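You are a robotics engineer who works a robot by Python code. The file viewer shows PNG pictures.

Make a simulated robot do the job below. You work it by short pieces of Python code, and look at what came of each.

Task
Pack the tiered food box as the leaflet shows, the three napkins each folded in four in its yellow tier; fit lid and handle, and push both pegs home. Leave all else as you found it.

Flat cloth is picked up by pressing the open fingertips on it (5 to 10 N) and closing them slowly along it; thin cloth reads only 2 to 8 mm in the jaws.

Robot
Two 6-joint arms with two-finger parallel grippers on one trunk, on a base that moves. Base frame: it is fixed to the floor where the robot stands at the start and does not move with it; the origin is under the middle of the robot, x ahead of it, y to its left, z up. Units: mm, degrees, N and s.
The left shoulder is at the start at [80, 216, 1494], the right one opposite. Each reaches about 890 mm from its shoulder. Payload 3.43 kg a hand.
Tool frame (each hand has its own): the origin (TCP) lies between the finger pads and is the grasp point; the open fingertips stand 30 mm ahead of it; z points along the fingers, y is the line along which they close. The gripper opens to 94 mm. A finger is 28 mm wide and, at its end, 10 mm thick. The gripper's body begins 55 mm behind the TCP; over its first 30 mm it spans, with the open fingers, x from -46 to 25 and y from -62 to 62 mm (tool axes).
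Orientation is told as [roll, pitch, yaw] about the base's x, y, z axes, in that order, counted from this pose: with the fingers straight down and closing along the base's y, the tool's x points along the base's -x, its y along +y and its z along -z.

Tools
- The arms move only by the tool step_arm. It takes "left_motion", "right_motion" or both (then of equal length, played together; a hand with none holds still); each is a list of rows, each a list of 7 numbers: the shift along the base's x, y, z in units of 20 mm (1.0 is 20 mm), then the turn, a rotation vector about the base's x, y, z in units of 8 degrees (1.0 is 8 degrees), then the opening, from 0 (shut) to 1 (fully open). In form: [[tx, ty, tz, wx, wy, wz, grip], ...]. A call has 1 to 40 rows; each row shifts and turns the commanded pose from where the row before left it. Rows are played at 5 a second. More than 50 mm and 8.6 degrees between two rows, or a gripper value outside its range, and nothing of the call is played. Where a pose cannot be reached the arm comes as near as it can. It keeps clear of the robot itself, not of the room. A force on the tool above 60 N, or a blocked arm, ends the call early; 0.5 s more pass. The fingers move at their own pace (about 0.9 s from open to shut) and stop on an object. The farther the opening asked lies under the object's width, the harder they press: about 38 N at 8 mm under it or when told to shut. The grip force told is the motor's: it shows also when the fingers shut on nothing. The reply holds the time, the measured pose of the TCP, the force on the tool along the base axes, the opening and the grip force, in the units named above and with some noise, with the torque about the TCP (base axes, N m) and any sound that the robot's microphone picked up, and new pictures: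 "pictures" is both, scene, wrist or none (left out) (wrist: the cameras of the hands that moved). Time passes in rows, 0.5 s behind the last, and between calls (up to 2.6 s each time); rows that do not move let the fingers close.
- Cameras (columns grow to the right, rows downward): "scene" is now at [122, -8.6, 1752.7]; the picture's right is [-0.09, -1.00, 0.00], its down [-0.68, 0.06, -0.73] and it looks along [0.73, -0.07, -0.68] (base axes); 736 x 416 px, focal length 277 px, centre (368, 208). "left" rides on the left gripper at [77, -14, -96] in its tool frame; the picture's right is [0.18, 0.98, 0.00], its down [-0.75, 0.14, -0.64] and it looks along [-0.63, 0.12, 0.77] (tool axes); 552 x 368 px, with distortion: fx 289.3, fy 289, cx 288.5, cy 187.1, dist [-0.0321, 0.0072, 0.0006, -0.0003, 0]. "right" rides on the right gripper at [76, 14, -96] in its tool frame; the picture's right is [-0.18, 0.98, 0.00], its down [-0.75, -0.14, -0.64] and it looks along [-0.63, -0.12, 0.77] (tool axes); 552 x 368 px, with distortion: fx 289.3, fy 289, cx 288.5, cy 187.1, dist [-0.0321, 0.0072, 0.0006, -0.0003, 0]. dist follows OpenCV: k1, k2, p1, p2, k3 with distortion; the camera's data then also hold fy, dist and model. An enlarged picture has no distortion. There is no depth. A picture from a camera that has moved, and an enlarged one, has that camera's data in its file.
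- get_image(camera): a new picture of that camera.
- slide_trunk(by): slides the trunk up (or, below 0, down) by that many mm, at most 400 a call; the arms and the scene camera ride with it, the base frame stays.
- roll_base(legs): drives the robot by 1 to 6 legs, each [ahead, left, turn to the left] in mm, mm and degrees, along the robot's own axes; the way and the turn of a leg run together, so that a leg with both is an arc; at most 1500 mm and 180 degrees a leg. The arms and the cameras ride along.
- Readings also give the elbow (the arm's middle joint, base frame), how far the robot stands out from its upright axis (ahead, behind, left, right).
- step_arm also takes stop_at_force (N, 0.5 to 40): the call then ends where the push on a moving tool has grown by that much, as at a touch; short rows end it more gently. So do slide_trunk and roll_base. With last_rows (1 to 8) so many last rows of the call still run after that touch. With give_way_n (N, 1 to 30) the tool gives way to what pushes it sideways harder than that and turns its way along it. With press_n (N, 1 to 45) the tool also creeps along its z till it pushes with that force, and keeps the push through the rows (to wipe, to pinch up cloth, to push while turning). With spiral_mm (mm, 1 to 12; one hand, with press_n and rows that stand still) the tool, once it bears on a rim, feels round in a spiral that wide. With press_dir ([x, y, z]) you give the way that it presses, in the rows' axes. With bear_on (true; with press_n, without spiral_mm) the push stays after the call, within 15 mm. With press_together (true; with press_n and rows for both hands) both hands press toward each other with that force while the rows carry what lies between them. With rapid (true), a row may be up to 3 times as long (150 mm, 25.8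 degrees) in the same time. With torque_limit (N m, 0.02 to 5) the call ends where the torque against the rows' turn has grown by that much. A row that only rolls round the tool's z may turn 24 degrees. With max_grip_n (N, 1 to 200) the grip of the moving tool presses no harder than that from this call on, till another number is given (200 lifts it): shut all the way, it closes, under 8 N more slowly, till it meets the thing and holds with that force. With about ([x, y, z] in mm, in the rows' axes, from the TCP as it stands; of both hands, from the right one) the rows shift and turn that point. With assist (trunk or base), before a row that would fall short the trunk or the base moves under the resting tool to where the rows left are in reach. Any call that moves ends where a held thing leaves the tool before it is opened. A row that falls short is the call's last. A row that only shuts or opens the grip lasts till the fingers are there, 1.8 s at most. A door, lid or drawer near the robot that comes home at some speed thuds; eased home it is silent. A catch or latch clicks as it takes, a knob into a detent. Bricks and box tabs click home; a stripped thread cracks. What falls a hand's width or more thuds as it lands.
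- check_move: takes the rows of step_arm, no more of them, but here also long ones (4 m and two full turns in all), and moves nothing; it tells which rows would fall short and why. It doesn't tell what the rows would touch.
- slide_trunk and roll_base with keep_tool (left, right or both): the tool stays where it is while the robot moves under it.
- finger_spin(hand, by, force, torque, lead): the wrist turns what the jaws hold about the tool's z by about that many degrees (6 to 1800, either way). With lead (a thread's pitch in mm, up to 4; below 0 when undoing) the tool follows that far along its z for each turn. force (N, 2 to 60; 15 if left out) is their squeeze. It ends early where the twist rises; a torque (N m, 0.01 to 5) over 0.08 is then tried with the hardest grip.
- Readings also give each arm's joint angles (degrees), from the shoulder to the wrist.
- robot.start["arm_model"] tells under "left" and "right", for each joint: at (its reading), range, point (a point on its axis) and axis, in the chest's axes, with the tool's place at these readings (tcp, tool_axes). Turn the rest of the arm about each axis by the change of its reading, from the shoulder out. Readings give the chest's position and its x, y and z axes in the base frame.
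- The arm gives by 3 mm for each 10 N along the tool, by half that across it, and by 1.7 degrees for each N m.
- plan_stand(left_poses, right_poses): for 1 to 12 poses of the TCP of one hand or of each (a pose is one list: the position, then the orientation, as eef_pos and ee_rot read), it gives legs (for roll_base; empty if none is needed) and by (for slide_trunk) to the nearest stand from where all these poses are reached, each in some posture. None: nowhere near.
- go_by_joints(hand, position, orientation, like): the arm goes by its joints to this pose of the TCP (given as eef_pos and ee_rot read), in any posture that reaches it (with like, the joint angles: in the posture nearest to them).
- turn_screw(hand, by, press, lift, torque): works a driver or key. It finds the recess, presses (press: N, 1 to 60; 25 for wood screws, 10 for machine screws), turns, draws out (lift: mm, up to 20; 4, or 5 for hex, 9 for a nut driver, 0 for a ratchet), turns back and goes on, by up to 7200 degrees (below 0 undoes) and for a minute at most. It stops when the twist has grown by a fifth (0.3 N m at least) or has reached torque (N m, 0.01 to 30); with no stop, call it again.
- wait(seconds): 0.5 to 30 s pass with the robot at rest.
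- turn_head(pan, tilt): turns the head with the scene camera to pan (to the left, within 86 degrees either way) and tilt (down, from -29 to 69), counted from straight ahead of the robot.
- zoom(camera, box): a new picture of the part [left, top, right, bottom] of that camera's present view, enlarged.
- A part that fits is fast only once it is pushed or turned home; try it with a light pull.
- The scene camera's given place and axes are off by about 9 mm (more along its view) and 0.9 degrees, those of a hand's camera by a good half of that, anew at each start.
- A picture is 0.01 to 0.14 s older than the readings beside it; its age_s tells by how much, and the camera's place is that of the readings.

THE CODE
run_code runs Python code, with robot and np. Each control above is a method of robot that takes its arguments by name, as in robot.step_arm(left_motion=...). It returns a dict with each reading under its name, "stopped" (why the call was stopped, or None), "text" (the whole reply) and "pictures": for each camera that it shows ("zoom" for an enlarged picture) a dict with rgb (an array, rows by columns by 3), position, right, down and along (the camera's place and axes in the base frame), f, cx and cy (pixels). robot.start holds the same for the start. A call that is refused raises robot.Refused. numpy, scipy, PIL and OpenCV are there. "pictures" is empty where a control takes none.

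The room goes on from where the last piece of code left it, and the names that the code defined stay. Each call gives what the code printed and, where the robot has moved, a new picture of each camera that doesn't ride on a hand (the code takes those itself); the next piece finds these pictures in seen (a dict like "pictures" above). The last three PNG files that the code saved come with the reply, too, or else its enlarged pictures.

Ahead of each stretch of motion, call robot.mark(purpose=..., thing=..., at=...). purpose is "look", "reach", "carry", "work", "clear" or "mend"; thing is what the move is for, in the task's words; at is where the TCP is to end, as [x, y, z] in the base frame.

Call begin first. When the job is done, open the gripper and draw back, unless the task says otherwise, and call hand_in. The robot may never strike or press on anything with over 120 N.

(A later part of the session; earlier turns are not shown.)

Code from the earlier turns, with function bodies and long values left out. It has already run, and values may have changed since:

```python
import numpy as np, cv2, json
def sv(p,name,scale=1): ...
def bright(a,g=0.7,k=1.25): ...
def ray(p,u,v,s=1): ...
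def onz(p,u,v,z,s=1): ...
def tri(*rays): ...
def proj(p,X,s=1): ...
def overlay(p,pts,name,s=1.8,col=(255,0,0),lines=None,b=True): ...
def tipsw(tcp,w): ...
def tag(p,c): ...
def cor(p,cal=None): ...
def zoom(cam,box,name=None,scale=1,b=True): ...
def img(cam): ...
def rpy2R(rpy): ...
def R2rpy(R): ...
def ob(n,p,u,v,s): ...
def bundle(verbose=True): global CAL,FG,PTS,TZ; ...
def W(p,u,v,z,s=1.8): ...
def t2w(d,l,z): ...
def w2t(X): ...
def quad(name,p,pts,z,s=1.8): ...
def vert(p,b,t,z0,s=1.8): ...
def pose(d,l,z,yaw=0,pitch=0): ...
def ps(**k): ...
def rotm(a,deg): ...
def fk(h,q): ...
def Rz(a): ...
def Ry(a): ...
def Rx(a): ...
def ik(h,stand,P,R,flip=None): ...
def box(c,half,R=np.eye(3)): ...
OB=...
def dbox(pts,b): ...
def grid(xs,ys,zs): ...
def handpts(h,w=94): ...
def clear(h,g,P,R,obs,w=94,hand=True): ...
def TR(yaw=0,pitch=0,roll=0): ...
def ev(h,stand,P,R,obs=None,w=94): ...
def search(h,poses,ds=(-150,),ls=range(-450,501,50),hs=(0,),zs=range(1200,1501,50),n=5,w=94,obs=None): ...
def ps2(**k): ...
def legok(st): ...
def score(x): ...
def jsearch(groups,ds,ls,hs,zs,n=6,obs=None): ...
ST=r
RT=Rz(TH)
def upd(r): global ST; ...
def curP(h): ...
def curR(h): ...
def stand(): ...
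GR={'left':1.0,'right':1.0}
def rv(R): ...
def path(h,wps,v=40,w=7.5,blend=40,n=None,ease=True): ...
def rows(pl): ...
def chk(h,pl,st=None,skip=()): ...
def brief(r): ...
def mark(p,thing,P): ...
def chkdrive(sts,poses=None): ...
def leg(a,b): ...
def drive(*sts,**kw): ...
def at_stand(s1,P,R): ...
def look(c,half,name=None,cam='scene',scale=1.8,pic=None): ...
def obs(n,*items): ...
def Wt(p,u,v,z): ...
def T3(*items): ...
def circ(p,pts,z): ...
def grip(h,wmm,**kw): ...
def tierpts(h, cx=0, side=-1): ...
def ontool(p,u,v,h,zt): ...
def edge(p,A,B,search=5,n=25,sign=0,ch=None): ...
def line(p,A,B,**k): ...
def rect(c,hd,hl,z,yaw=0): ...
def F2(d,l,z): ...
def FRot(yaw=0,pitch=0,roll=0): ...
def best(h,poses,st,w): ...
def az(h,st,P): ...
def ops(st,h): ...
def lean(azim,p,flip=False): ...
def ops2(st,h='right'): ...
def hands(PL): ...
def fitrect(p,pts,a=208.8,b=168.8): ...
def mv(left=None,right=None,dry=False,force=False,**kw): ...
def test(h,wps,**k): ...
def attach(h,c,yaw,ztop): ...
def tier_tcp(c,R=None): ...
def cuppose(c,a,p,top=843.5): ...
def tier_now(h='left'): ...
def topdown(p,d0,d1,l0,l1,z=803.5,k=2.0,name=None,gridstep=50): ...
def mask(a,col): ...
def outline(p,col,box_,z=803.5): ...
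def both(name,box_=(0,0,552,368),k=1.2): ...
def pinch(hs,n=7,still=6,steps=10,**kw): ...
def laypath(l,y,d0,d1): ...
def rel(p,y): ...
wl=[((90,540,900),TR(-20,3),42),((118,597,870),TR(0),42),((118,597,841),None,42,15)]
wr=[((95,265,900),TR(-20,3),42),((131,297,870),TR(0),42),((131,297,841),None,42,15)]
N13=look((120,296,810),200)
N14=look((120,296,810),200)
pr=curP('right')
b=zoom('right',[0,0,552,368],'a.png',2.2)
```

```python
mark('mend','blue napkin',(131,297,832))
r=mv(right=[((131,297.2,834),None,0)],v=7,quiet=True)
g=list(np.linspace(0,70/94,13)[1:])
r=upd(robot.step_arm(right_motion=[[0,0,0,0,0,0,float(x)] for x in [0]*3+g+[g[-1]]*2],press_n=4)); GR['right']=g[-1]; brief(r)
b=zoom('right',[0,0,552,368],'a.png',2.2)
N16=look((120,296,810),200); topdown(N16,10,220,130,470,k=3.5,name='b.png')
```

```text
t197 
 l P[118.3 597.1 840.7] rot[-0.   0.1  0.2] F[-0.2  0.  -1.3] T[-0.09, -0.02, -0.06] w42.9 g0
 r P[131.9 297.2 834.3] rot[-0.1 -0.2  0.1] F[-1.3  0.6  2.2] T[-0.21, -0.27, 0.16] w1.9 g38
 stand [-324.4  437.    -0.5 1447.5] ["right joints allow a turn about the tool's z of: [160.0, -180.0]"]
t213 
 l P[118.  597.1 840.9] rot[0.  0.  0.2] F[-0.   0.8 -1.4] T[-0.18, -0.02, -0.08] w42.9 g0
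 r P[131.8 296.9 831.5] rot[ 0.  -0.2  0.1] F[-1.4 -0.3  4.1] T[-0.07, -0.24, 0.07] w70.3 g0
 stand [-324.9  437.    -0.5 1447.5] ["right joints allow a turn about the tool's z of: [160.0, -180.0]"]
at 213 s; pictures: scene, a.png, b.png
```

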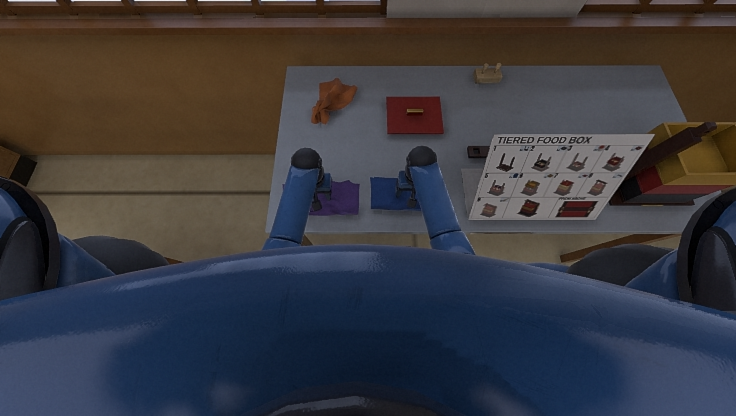

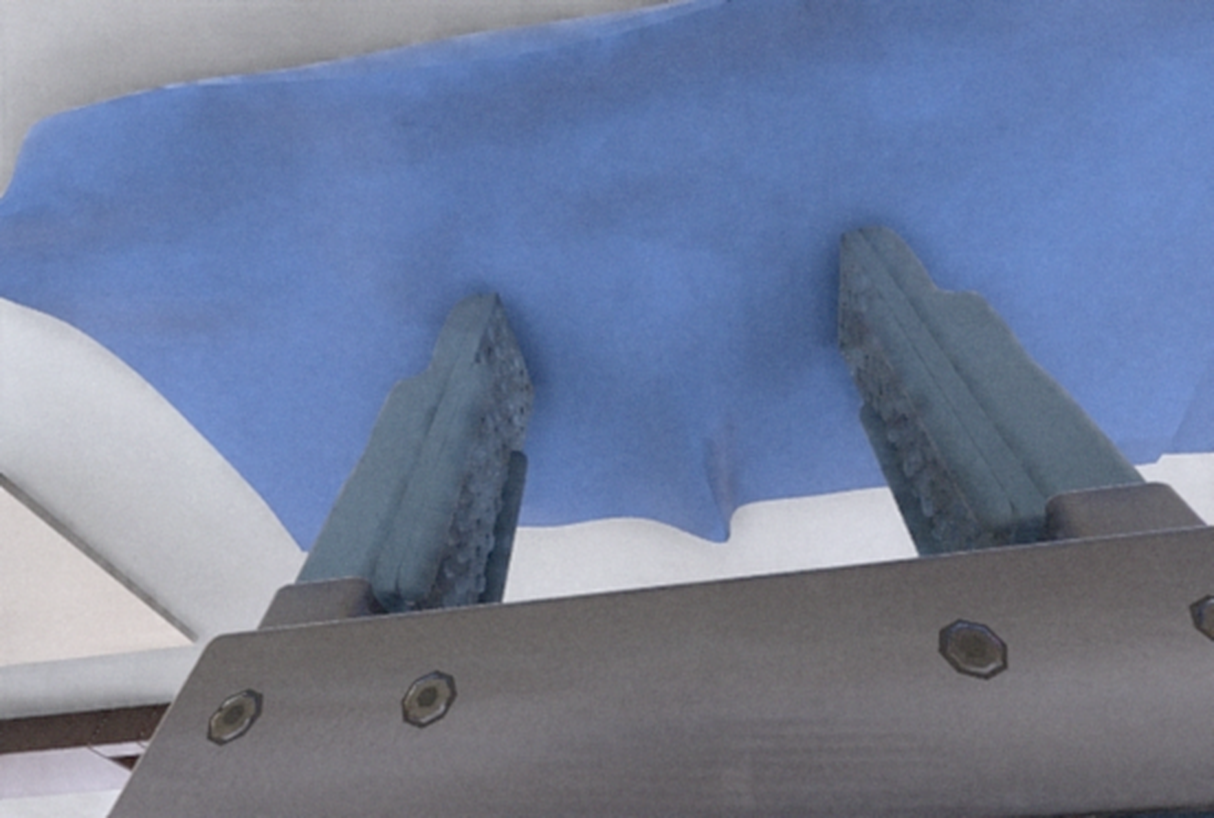

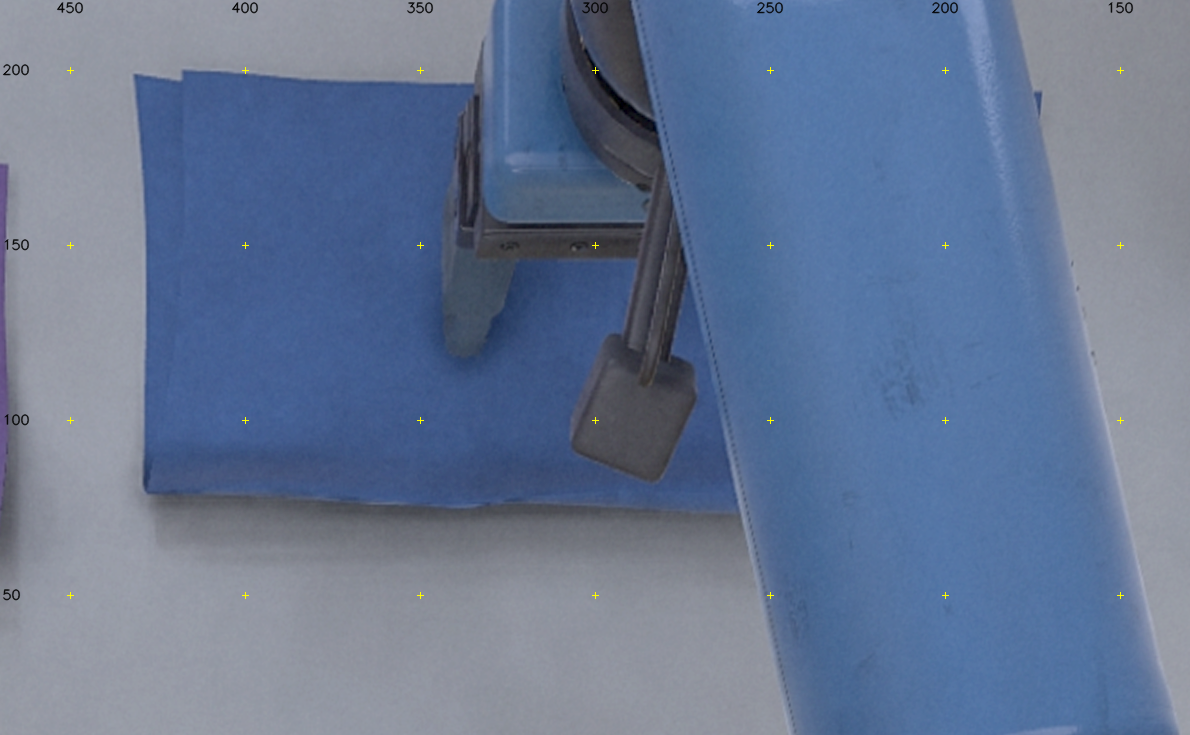

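```python
pl,pr=curP('left'),curP('right')
wl=[(pl+[0,5,14],None,None,8),((116,700,858),TR(0),38),((116,713,838),None,38,10)]
wr=[(pr+[0,0,22],None,None,10),((138,400,858),TR(0),38),((138,412,838),None,38,10)]
mark('reach','blue napkin',(138,412,832))
r=mv(left=wl,right=wr,blend=10,v=30,quiet=True)
a,b=both('a.png',(100,40,460,280))
print(ontool(a,0,0,'left',29))
```

```text
t216 
 l P[116.6 712.9 837.8] rot[0.  0.  0.2] F[ 0.5  0.9 -0.1] T[-0.23, 0.23, -0.18] w40.0 g0
 r P[137.6 411.5 837.4] rot[0.1 0.4 0.1] F[-1.2  0.1  1.5] T[-0.16, -0.26, 0.04] w37.4 g0
 stand [-324.6  436.9   -0.5 1447.5] ["left joints allow a turn about the tool's z of: [160.0, -180.0]", "right joints allow a turn about the tool's z of: [140.0, -190.0]"]
[ 36.3 -77.1  29. ]
at 216 s; pictures: scene, a.png
```

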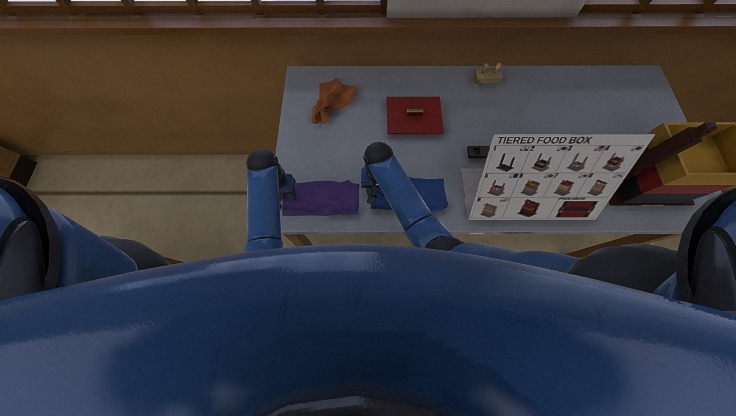

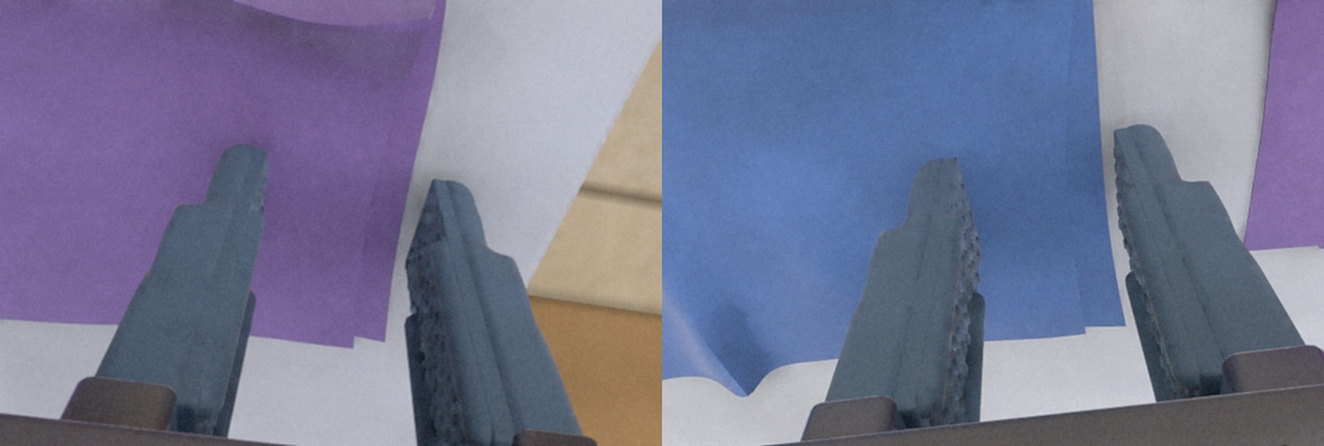

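```python
def sweep(hs,dirs,n=7,still=4,steps=9,frac=1.0):
    "close while the finger on the side 'dir' stays where it is"
    a={}
    for h,dv in zip(hs,dirs):
        g=GR[h]; w=ST[h+'_grip_width']; s=RT@np.array([*dv,0.])*frac*(w-2)/2/steps/20
        a[h+'_motion']=[[0,0,0,0,0,0,g]]*still+[[*map(float,s),0,0,0,float(x)] for x in np.linspace(g,0,steps+1)[1:]]+[[0,0,0,0,0,0,0]]*2; GR[h]=0
    r=upd(robot.step_arm(**a,press_n=n)); brief(r); return r
mark('work','blue napkin',(138,394,832))
r=sweep(['left','right'],[(0,-1),(0,-1)])
a,b=both('a.png',(100,40,460,280))
N17=look((130,560,810),230,'b.png')
```

```text
t219 
 l P[116.  694.8 831.5] rot[ 0.  -0.3  0.1] F[1.2 3.2 7.3] T[-0.21, 0.34, -0.17] w3.0 g6
 r P[137.2 395.1 831.3] rot[ 0.2 -0.2  0.2] F[0.5 2.8 6.4] T[-0.2, 0.08, 0.02] w1.9 g38
 stand [-325.9  437.1   -0.5 1447.5] ["left joints allow a turn about the tool's z of: [160.0, -170.0]", "right joints allow a turn about the tool's z of: [140.0, -190.0]"]
at 219 s; pictures: scene, a.png, b.png
```

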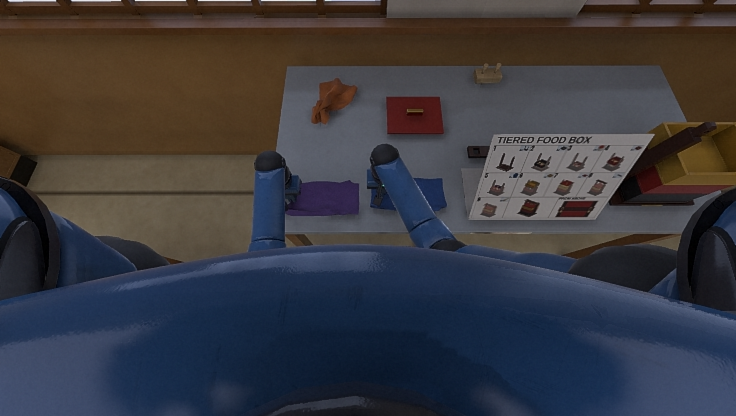

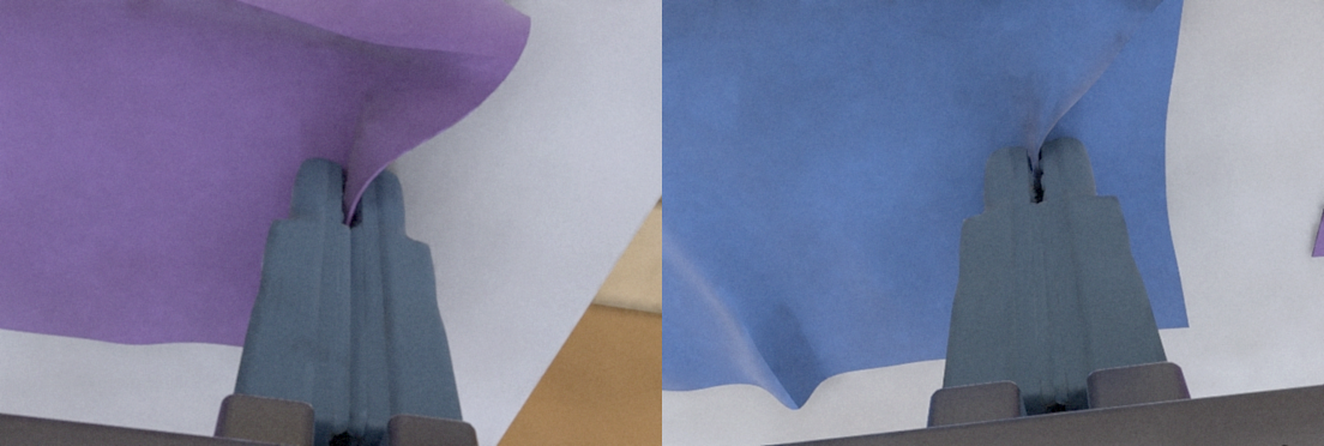

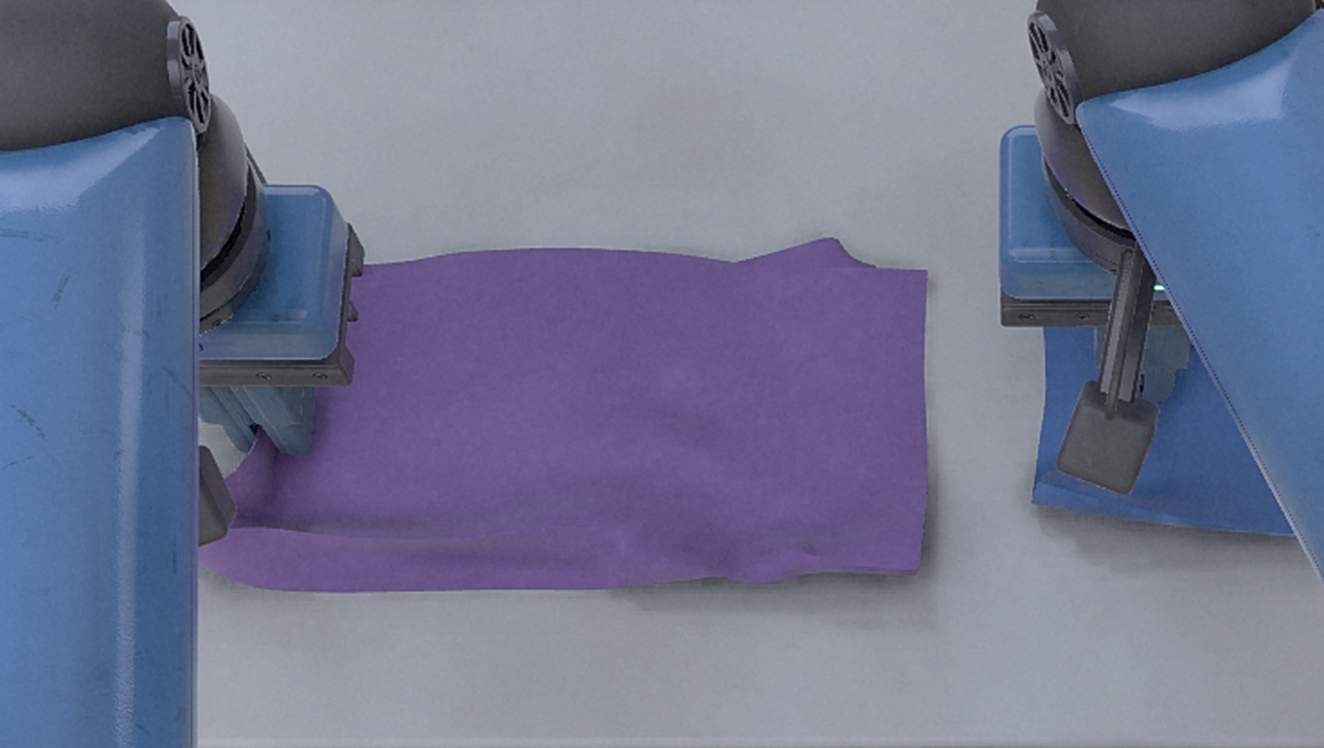

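```python
pl,pr=curP('left'),curP('right')
r=mv(left=[(pl+[0,-3,24],None,0)],right=[(pr+[0,0,16],None,0)],v=7,quiet=True)
a,b=both('a.png',(100,0,460,240))
```

```text
t220 
 l P[116.  690.7 852.1] rot[-0.1 -0.1  0. ] F[-0.5  1.8 -0.4] T[-0.35, 0.0, -0.22] w3.0 g5
 r P[136.9 394.2 844.1] rot[0.1 0.  0.2] F[ 0.1  0.7 -2. ] T[-0.32, -0.01, -0.15] w1.9 g38
 stand [-324.5  437.    -0.5 1447.5] ["left joints allow a turn about the tool's z of: [160.0, -170.0]", "right joints allow a turn about the tool's z of: [140.0, -190.0]"]
at 220 s; pictures: scene, a.png
```

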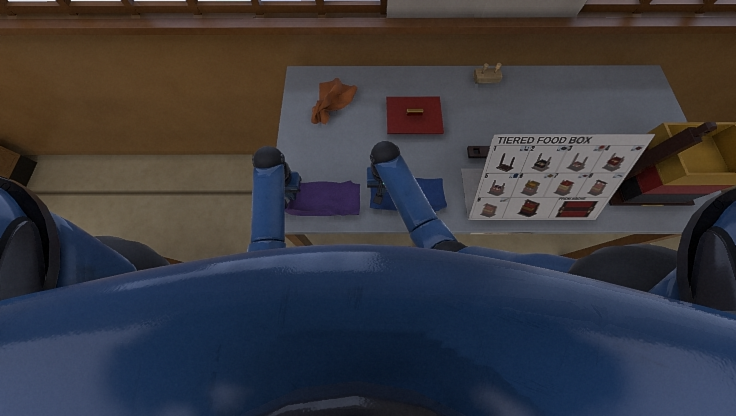

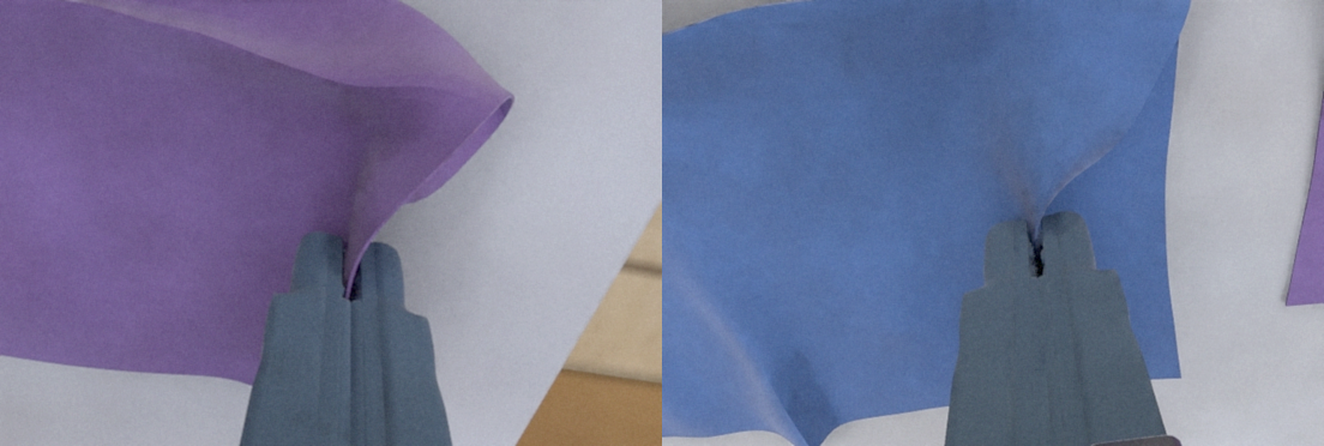

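```python
mark('mend','blue napkin',(138,408,832))
pr=curP('right')
wr=[((137,400,838),None,0,5),((137,402,838),None,14,2),((137,408,846),TR(0,0,-1.2),40,4),((137,407,838),None,40,5)]
r=mv(right=wr,blend=0,quiet=True)
b=zoom('right',[100,0,460,240],'a.png',2.2)
```

```text
t222 
 l P[116.2 690.7 851.9] rot[-0.  -0.2  0. ] F[-0.3  1.7 -0.4] T[-0.33, 0.02, -0.22] w3.0 g5
 r P[137.2 407.2 838.1] rot[-1.4  0.2 -0.2] F[-0.7 -0.6  0. ] T[0.01, -0.25, 0.1] w40.3 g0
 stand [-324.4  437.    -0.5 1447.5] ["right joints allow a turn about the tool's z of: [140.0, -190.0]"]
at 222 s; pictures: scene, a.png
```

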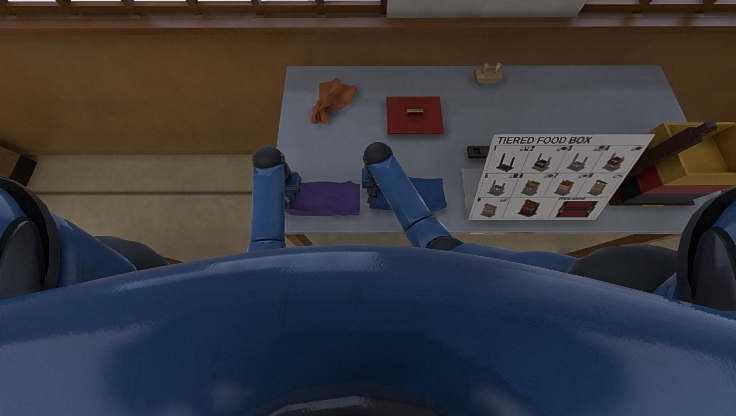

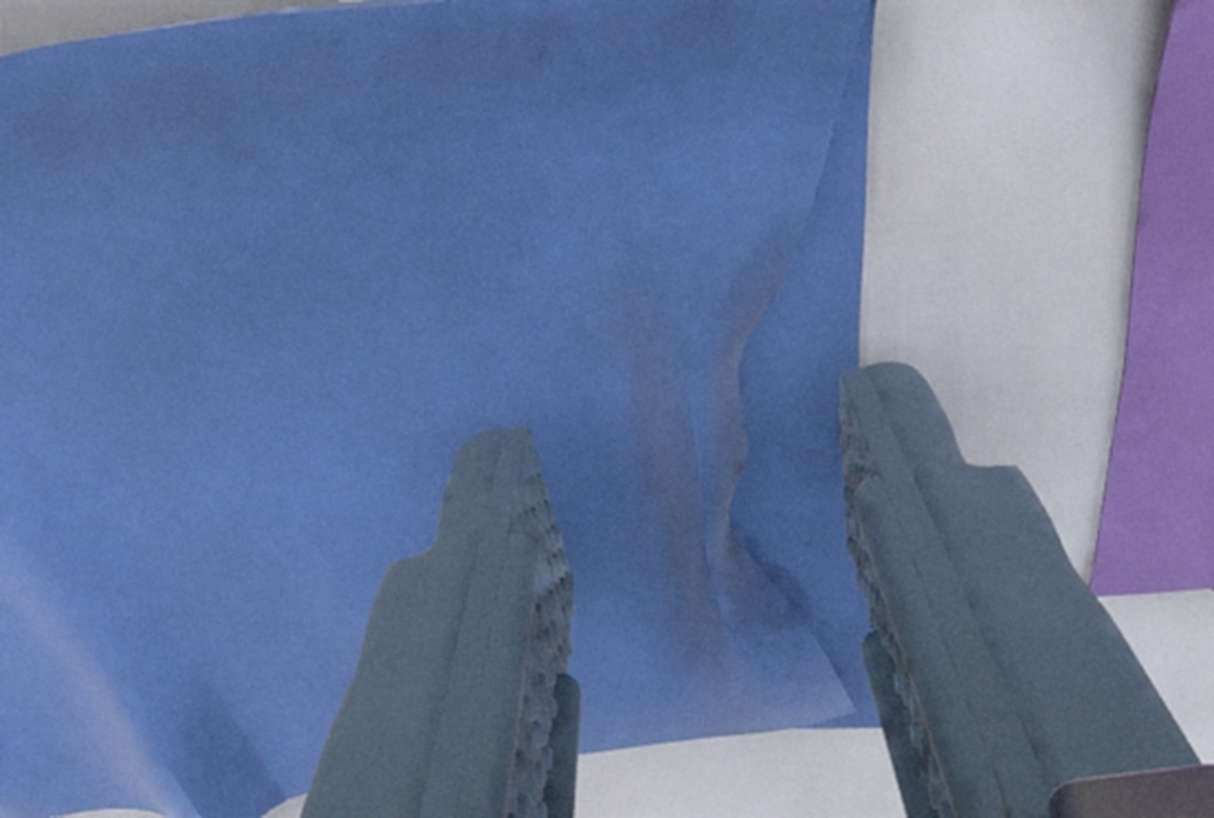

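```python
print(curP('left'),curP('right'),stand())
p=img('right'); 
from PIL import Image
Image.fromarray(p['rgb']).resize((1325,883)).save('r.png')
p=img('left'); Image.fromarray(p['rgb']).resize((1325,883)).save('l.png')
p=img('scene'); Image.fromarray(p['rgb']).resize((1325,749)).save('s.png')
```

```text
[116.2 690.7 851.9] [137.2 407.2 838.1] (np.float64(-324.4263162938268), np.float64(436.9893506020413), np.float64(-0.5399594223390398), np.float64(1447.5))
at 222 s; pictures: r.png, l.png, s.png
```

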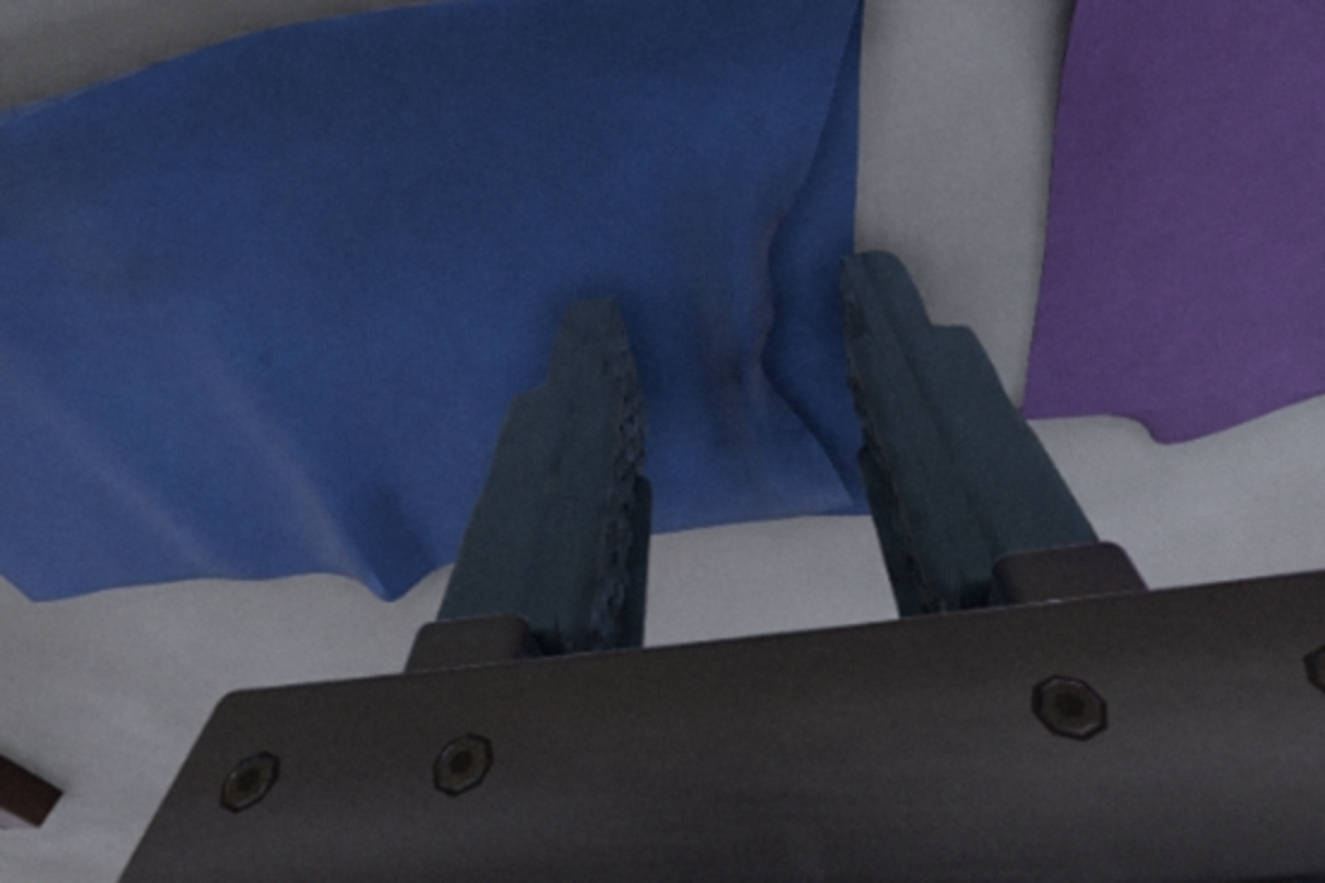

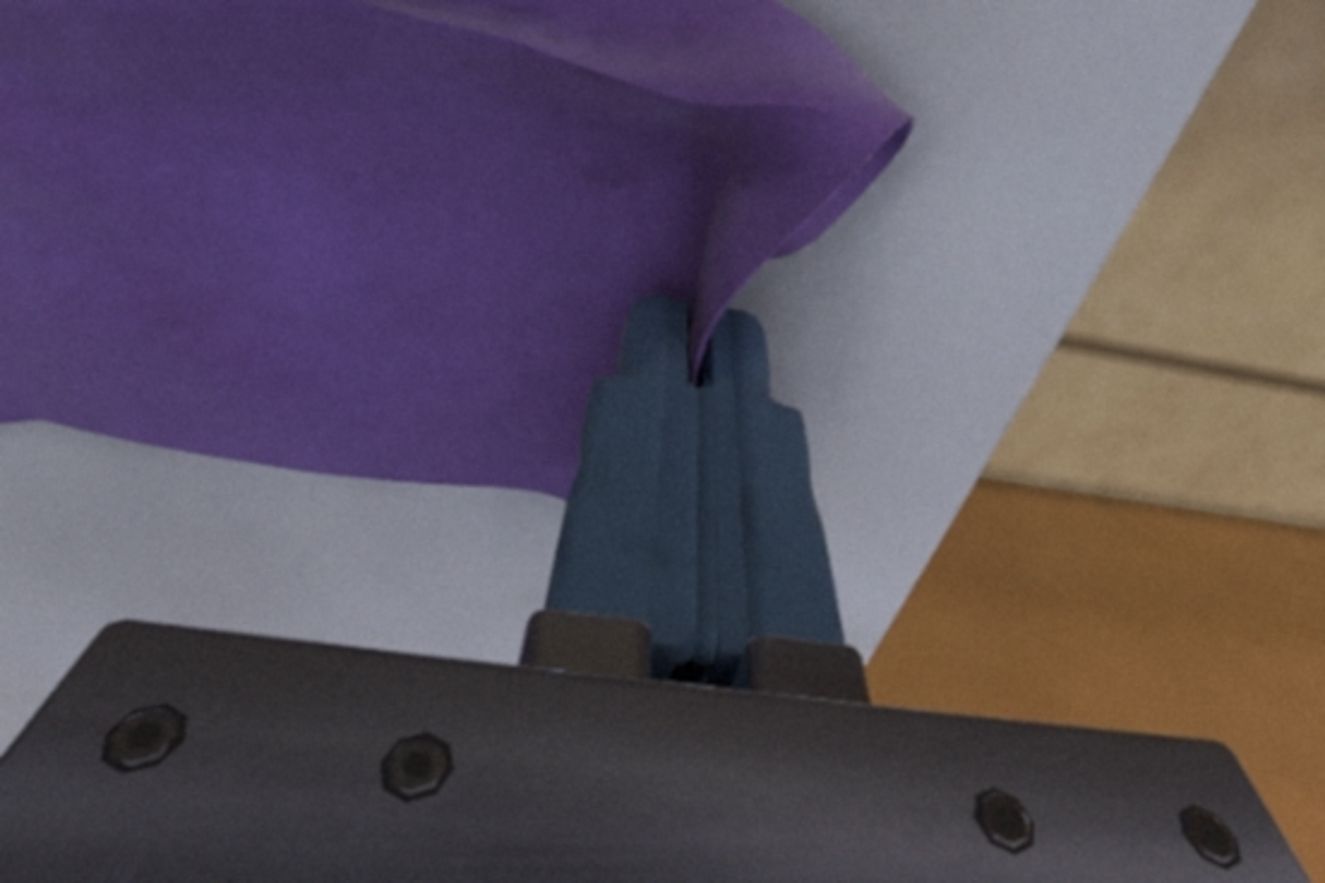

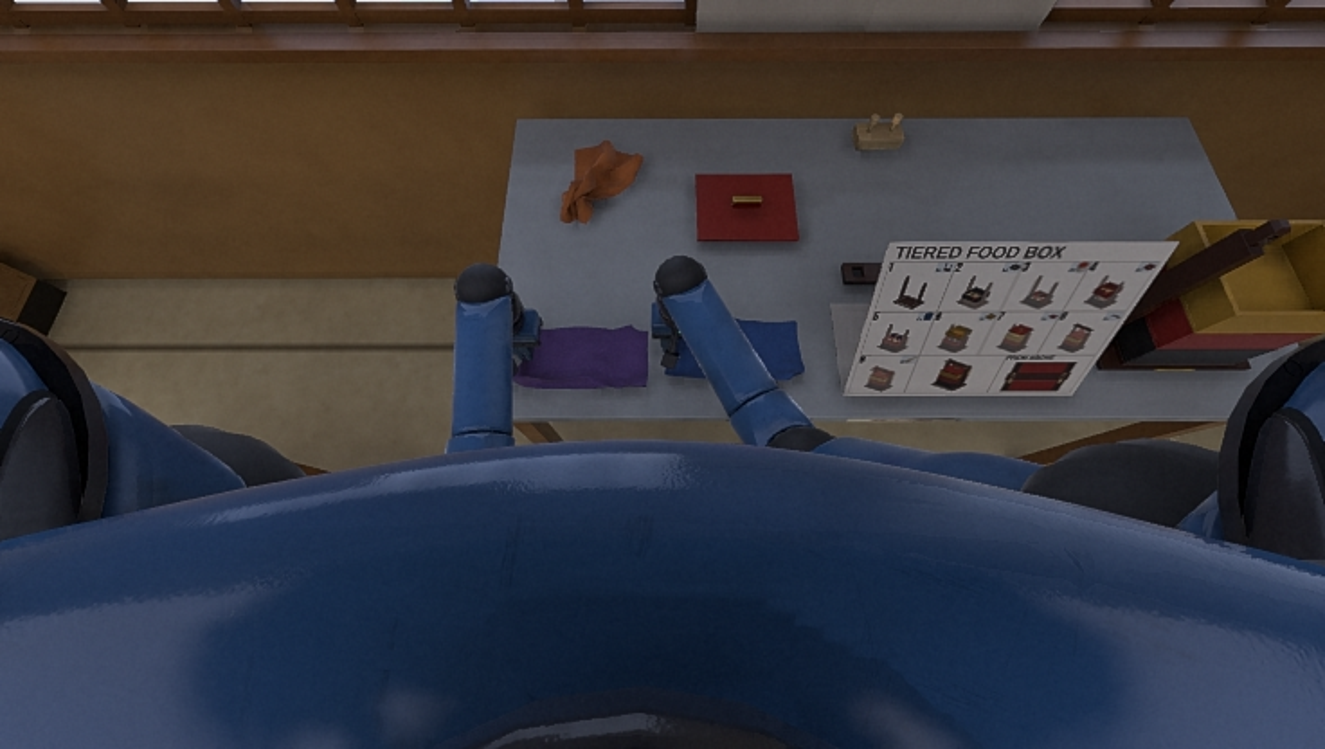

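```python
p=img('right')
for uv in [(860,20),(858,120),(856,240),(866,500),(765,365),(770,260),(1025,410),(1070,20)]:
    print(uv,Wt(p,uv[0]/2.4,uv[1]/2.4,803.5))
```

```text
(860, 20) [ 70.9 357.4 803.5]
(858, 120) [ 76.3 354.4 803.5]
(856, 240) [ 83.2 350.7 803.5]
(866, 500) [100.4 342.4 803.5]
(765, 365) [ 89.7 339.9 803.5]
(770, 260) [ 83.2 344.  803.5]
(1025, 410) [ 96.4 357.5 803.5]
(1070, 20) [ 73.6 370.9 803.5]
at 222 s; pictures: none, as the robot has not moved
```

```python
for uv in [(860,20),(858,120),(856,240),(866,500),(765,365),(770,260),(1025,410),(1070,20)]:
    print(uv,Wt(p,uv[0],uv[1],803.5))
print(R2rpy(curR('right')))
```

```text
(860, 20) [ 86.9 433.5 803.5]
(858, 120) [101.6 432.5 803.5]
(856, 240) [122.7 431.3 803.5]
(866, 500) [190.8 431.1 803.5]
(765, 365) [147.3 411.3 803.5]
(770, 260) [123.9 415.1 803.5]
(1025, 410) [168.6 466.5 803.5]
(1070, 20) [ 92.5 465.2 803.5]
[-1.4  0.2 -0.2]
at 222 s; pictures: none, as the robot has not moved
```

```python
mark('reach','blue napkin',(137,413.5,832))
mv(right=[((137,412.5,836.5),None,43,5),((137,413.5,832.5),None,44,4)],skip=('table',),quiet=True)
sweep(['right'],[(0,-1)])
print(curP('right'),ST['right_grip_width'])
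P=curP('right'); mark('work','fold blue napkin',(137,190,840))
mv(right=[(P+[0,-3,20],TR(0),None,10)],skip=('table',),quiet=True)
a=zoom('right',(0,0,552,368),'r.png',2.4)
```

```text
t223 
 l P[116.2 690.7 851.8] rot[-0.1 -0.2  0. ] F[-0.4  1.8 -0.4] T[-0.35, 0.02, -0.22] w3.0 g5
 r P[137.5 414.  832.2] rot[-1.4  0.2 -0.2] F[-1.1 -0.7 -0.1] T[-0.07, -0.21, 0.17] w43.7 g0
 stand [-324.5  437.    -0.5 1447.5] ["right joints allow a turn about the tool's z of: [140.0, -200.0]"]
t226 
 l P[115.3 690.9 852.6] rot[-0.1 -0.2  0. ] F[ 0.3  1.9 -0.1] T[-0.4, 0.17, -0.23] w3.0 g6
 r P[137.8 393.6 831.2] rot[-1.3 -0.2 -0.2] F[-0.7  1.3  9.7] T[-0.33, 0.24, 0.0] w6.7 g6
 stand [-325.5  437.4   -0.5 1447.6] ["right joints allow a turn about the tool's z of: [140.0, -190.0]"]
[137.8 393.6 831.2] 6.7
t228 
 l P[115.9 690.7 852.4] rot[-0.1 -0.1  0. ] F[ 0.5  1.1 -2.1] T[-0.27, 0.21, -0.23] w3.0 g5
 r P[137.4 389.1 847.6] rot[-0.2  0.4 -0.1] F[ 1.6  0.1 -1.2] T[-0.09, 0.18, -0.04] w3.0 g38
 stand [-324.3  437.    -0.5 1447.5] ["right joints allow a turn about the tool's z of: [140.0, -190.0]"]
at 228 s; pictures: scene, r.png
```

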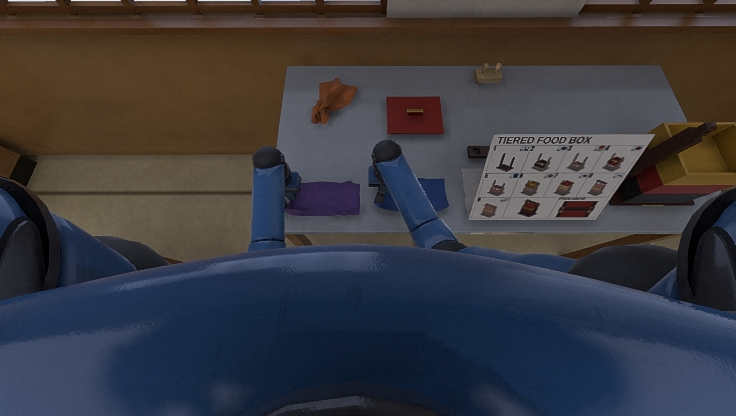

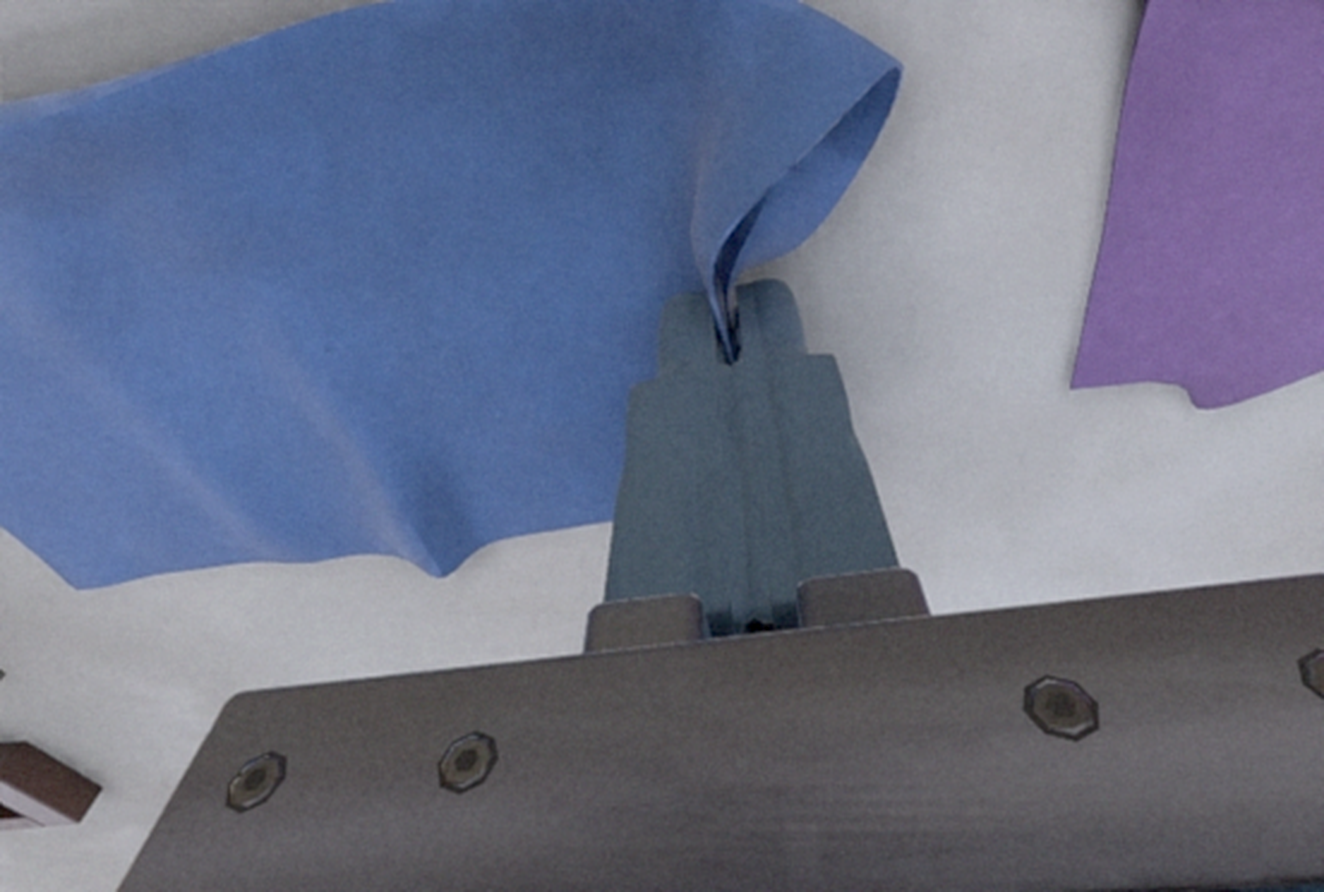

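```python
print(GR)
def tipP(tip,R): return np.array(tip,float)-R[:,2]*30
for lt in (208,235,258):
    for ro in (10,20,30,35):
        R=TR(0,0,ro); print(lt,ro,ev('right',stand(),tipP((137,lt,812),R),R,{k:v for k,v in OB.items() if k!='table'},w=25))
for ro in (30,40):
    R=TR(0,0,ro); print(ev('left',stand(),tipP((116,502,812),R),R,{k:v for k,v in OB.items() if k!='table'},w=25), ev('right',stand(),tipP((137,345,900),R),R,{k:v for k,v in OB.items() if k!='table'},w=25))
```

```text
{'left': np.float64(0.0), 'right': np.float64(0.0)}
208 10 {'q': [7.0, 5.0, 0.0, 83.0, 10.0, -90.0, -8.0], 'm': 25, 'c': 24, 'k': 'leaf', 'D': 560}
208 20 {'q': [13.0, 7.0, 0.0, 79.0, 19.0, -91.0, -14.0], 'm': 24, 'c': -8, 'k': 'leaf', 'D': 572}
208 30 {'q': [18.0, 9.0, 0.0, 73.0, 28.0, -92.0, -20.0], 'm': 23, 'c': -33, 'k': 'leaf', 'D': 592}
208 35 {'q': [20.0, 11.0, 0.0, 69.0, 32.0, -93.0, -23.0], 'm': 22, 'c': -43, 'k': 'leaf', 'D': 604}
235 10 {'q': [3.0, 5.0, 0.0, 83.0, 10.0, -89.0, -4.0], 'm': 26, 'c': 48, 'k': 'leaf', 'D': 558}
235 20 {'q': [9.0, 6.0, 0.0, 80.0, 20.0, -90.0, -10.0], 'm': 25, 'c': 11, 'k': 'leaf', 'D': 569}
235 30 {'q': [15.0, 8.0, 0.0, 74.0, 29.0, -91.0, -17.0], 'm': 24, 'c': -21, 'k': 'leaf', 'D': 587}
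235 35 {'q': [17.0, 9.0, 0.0, 71.0, 33.0, -92.0, -20.0], 'm': 23, 'c': -32, 'k': 'leaf', 'D': 598}
258 10 {'q': [-0.0, 5.0, 0.0, 84.0, 10.0, -88.0, -1.0], 'm': 27, 'c': 69, 'k': 'leaf', 'D': 557}
258 20 {'q': [6.0, 5.0, 0.0, 81.0, 20.0, -89.0, -7.0], 'm': 26, 'c': 31, 'k': 'leaf', 'D': 567}
258 30 {'q': [11.0, 7.0, 0.0, 76.0, 29.0, -90.0, -14.0], 'm': 25, 'c': -6, 'k': 'leaf', 'D': 583}
258 35 {'q': [14.0, 8.0, 0.0, 72.0, 34.0, -90.0, -17.0], 'm': 25, 'c': -23, 'k': 'leaf', 'D': 594}
{'q': [-36.0, 17.0, 0.0, 62.0, -24.0, -97.0, 37.0], 'm': 18, 'c': 234, 'k': 'leaf', 'D': 622} {'q': [-2.0, 4.0, 0.0, 95.0, 30.0, -98.0, 6.0], 'm': 17, 'c': 91, 'k': 'leaf', 'D': 515}
{'q': [-39.0, 24.0, 0.0, 47.0, -30.0, -98.0, 43.0], 'm': 17, 'c': 199, 'k': 'leaf', 'D': 653} {'q': [3.0, 4.0, 0.0, 91.0, 40.0, -96.0, 0.0], 'm': 19, 'c': 56, 'k': 'leaf', 'D': 532}
at 228 s; pictures: none, as the robot has not moved
```

```python
mark('work','fold purple and blue napkins a second time',(116,487,838))
Rl=TR(0,0,35); 
L=[(tipP((116,665,862),TR(0,0,14)),TR(0,0,14),None),(tipP((116,598,884),Rl),Rl,None)]
Rr_=[(tipP((137,382,880),TR(0,0,14)),TR(0,0,14),None),(tipP((137,350,905),Rl),Rl,None)]
PL=mv(left=L,right=Rr_,dry=True,v=18,w=5,skip=('table',)); print(hands(PL))
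mv(left=L,right=Rr_,v=18,w=5,skip=('table',),quiet=True)
a,b=both('w.png')
s=look((137,450,820),330,'s.png')
```

```text
left rows 10 clear (316, 'leaf', 10) margin 6 D 549 qend [-27.0, 8.0, 0.0, 86.0, -32.0, -109.0, 21.0]
right rows 10 clear (79, 'leaf', 10) margin 18 D 577 qend [0.0, 4.0, 0.0, 94.0, 35.0, -97.0, 4.0]
every row is in reach
(96, 10)
t230 
 l P[116.2 580.5 909. ] rot[34.9  0.2  0.1] F[ 0.1 -0.4 -0.2] T[0.0, 0.06, -0.22] w3.0 g5
 r P[137.  332.5 929.8] rot[34.9  0.1  0. ] F[-0.3  3.1 -3.4] T[-0.2, -0.13, -0.08] w3.0 g38
 stand [-324.4  436.9   -0.5 1447.5] ["left joints allow a turn about the tool's z of: [190.0, -150.0]", "right joints allow a turn about the tool's z of: [160.0, -170.0]"]
at 231 s; pictures: scene, w.png, s.png
```

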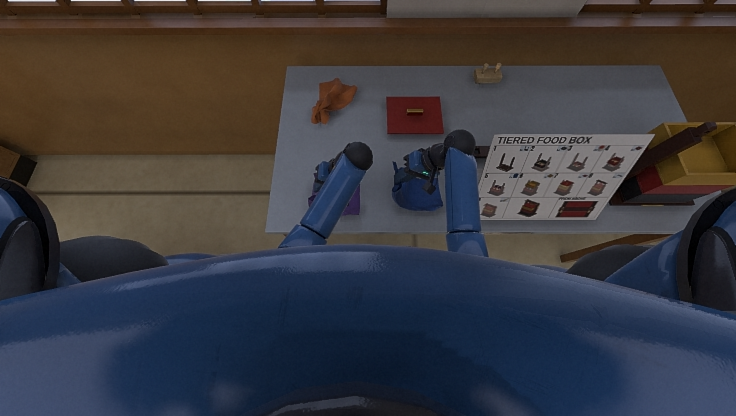

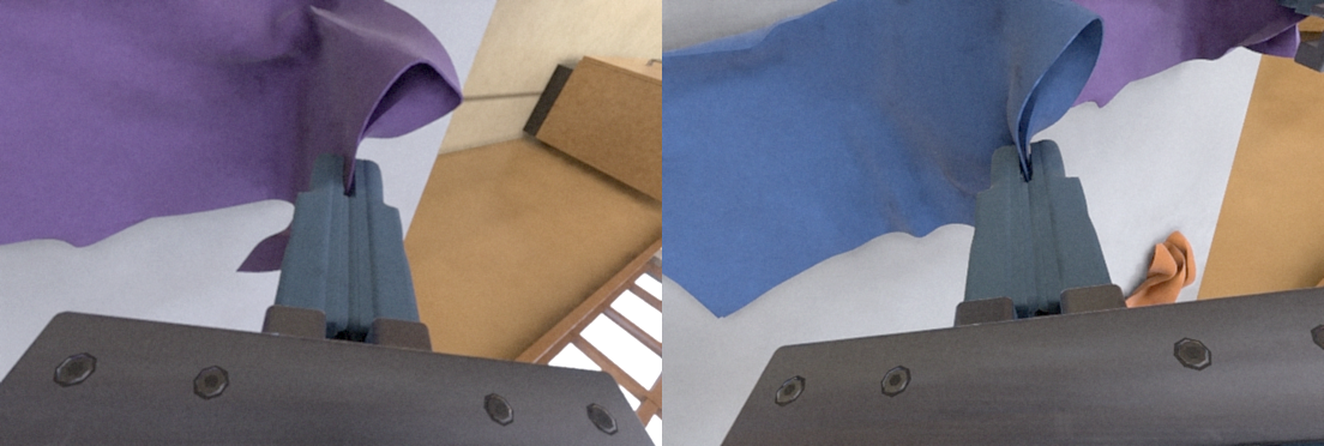

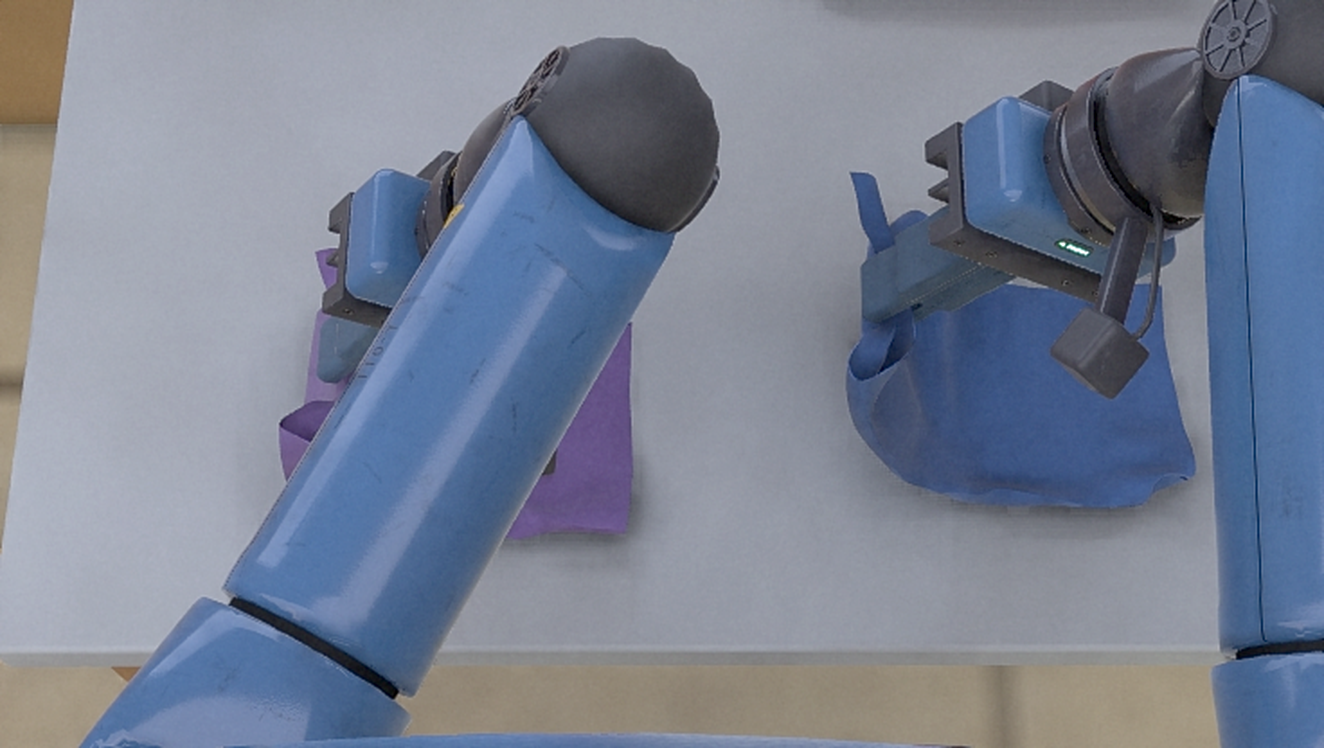

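```python
for uv in [(1195,470),(1172,380),(1162,290),(1140,505),(1000,505),(630,530),(631,325)]:
    print(uv,Wt(s,uv[0],uv[1],804))
for uv in [(720-662,317),(900-662,232),(970-662,225)]:
    print(uv,Wt(b,uv[0]*2,uv[1]*2,804))
print(Wt(a,80*2,247*2,804),Wt(a,280*2,200*2,804))
s2=look((137,280,820),150,'s.png')
```

```text
(1195, 470) [ 93.8 184.7 804. ]
(1172, 380) [142.6 192.1 804. ]
(1162, 290) [193.2 193.  804. ]
(1140, 505) [ 75.1 213.5 804. ]
(1000, 505) [ 74.8 282.7 804. ]
(630, 530) [ 60.7 465.5 804. ]
(631, 325) [171.8 466.8 804. ]
(58, 317) [193.7 194.7 804. ]
(238, 232) [200.  303.1 804. ]
(308, 225) [224.8 352.5 804. ]
[183.9 499.5 804. ] [182.1 612.6 804. ]
at 231 s; pictures: s.png
```

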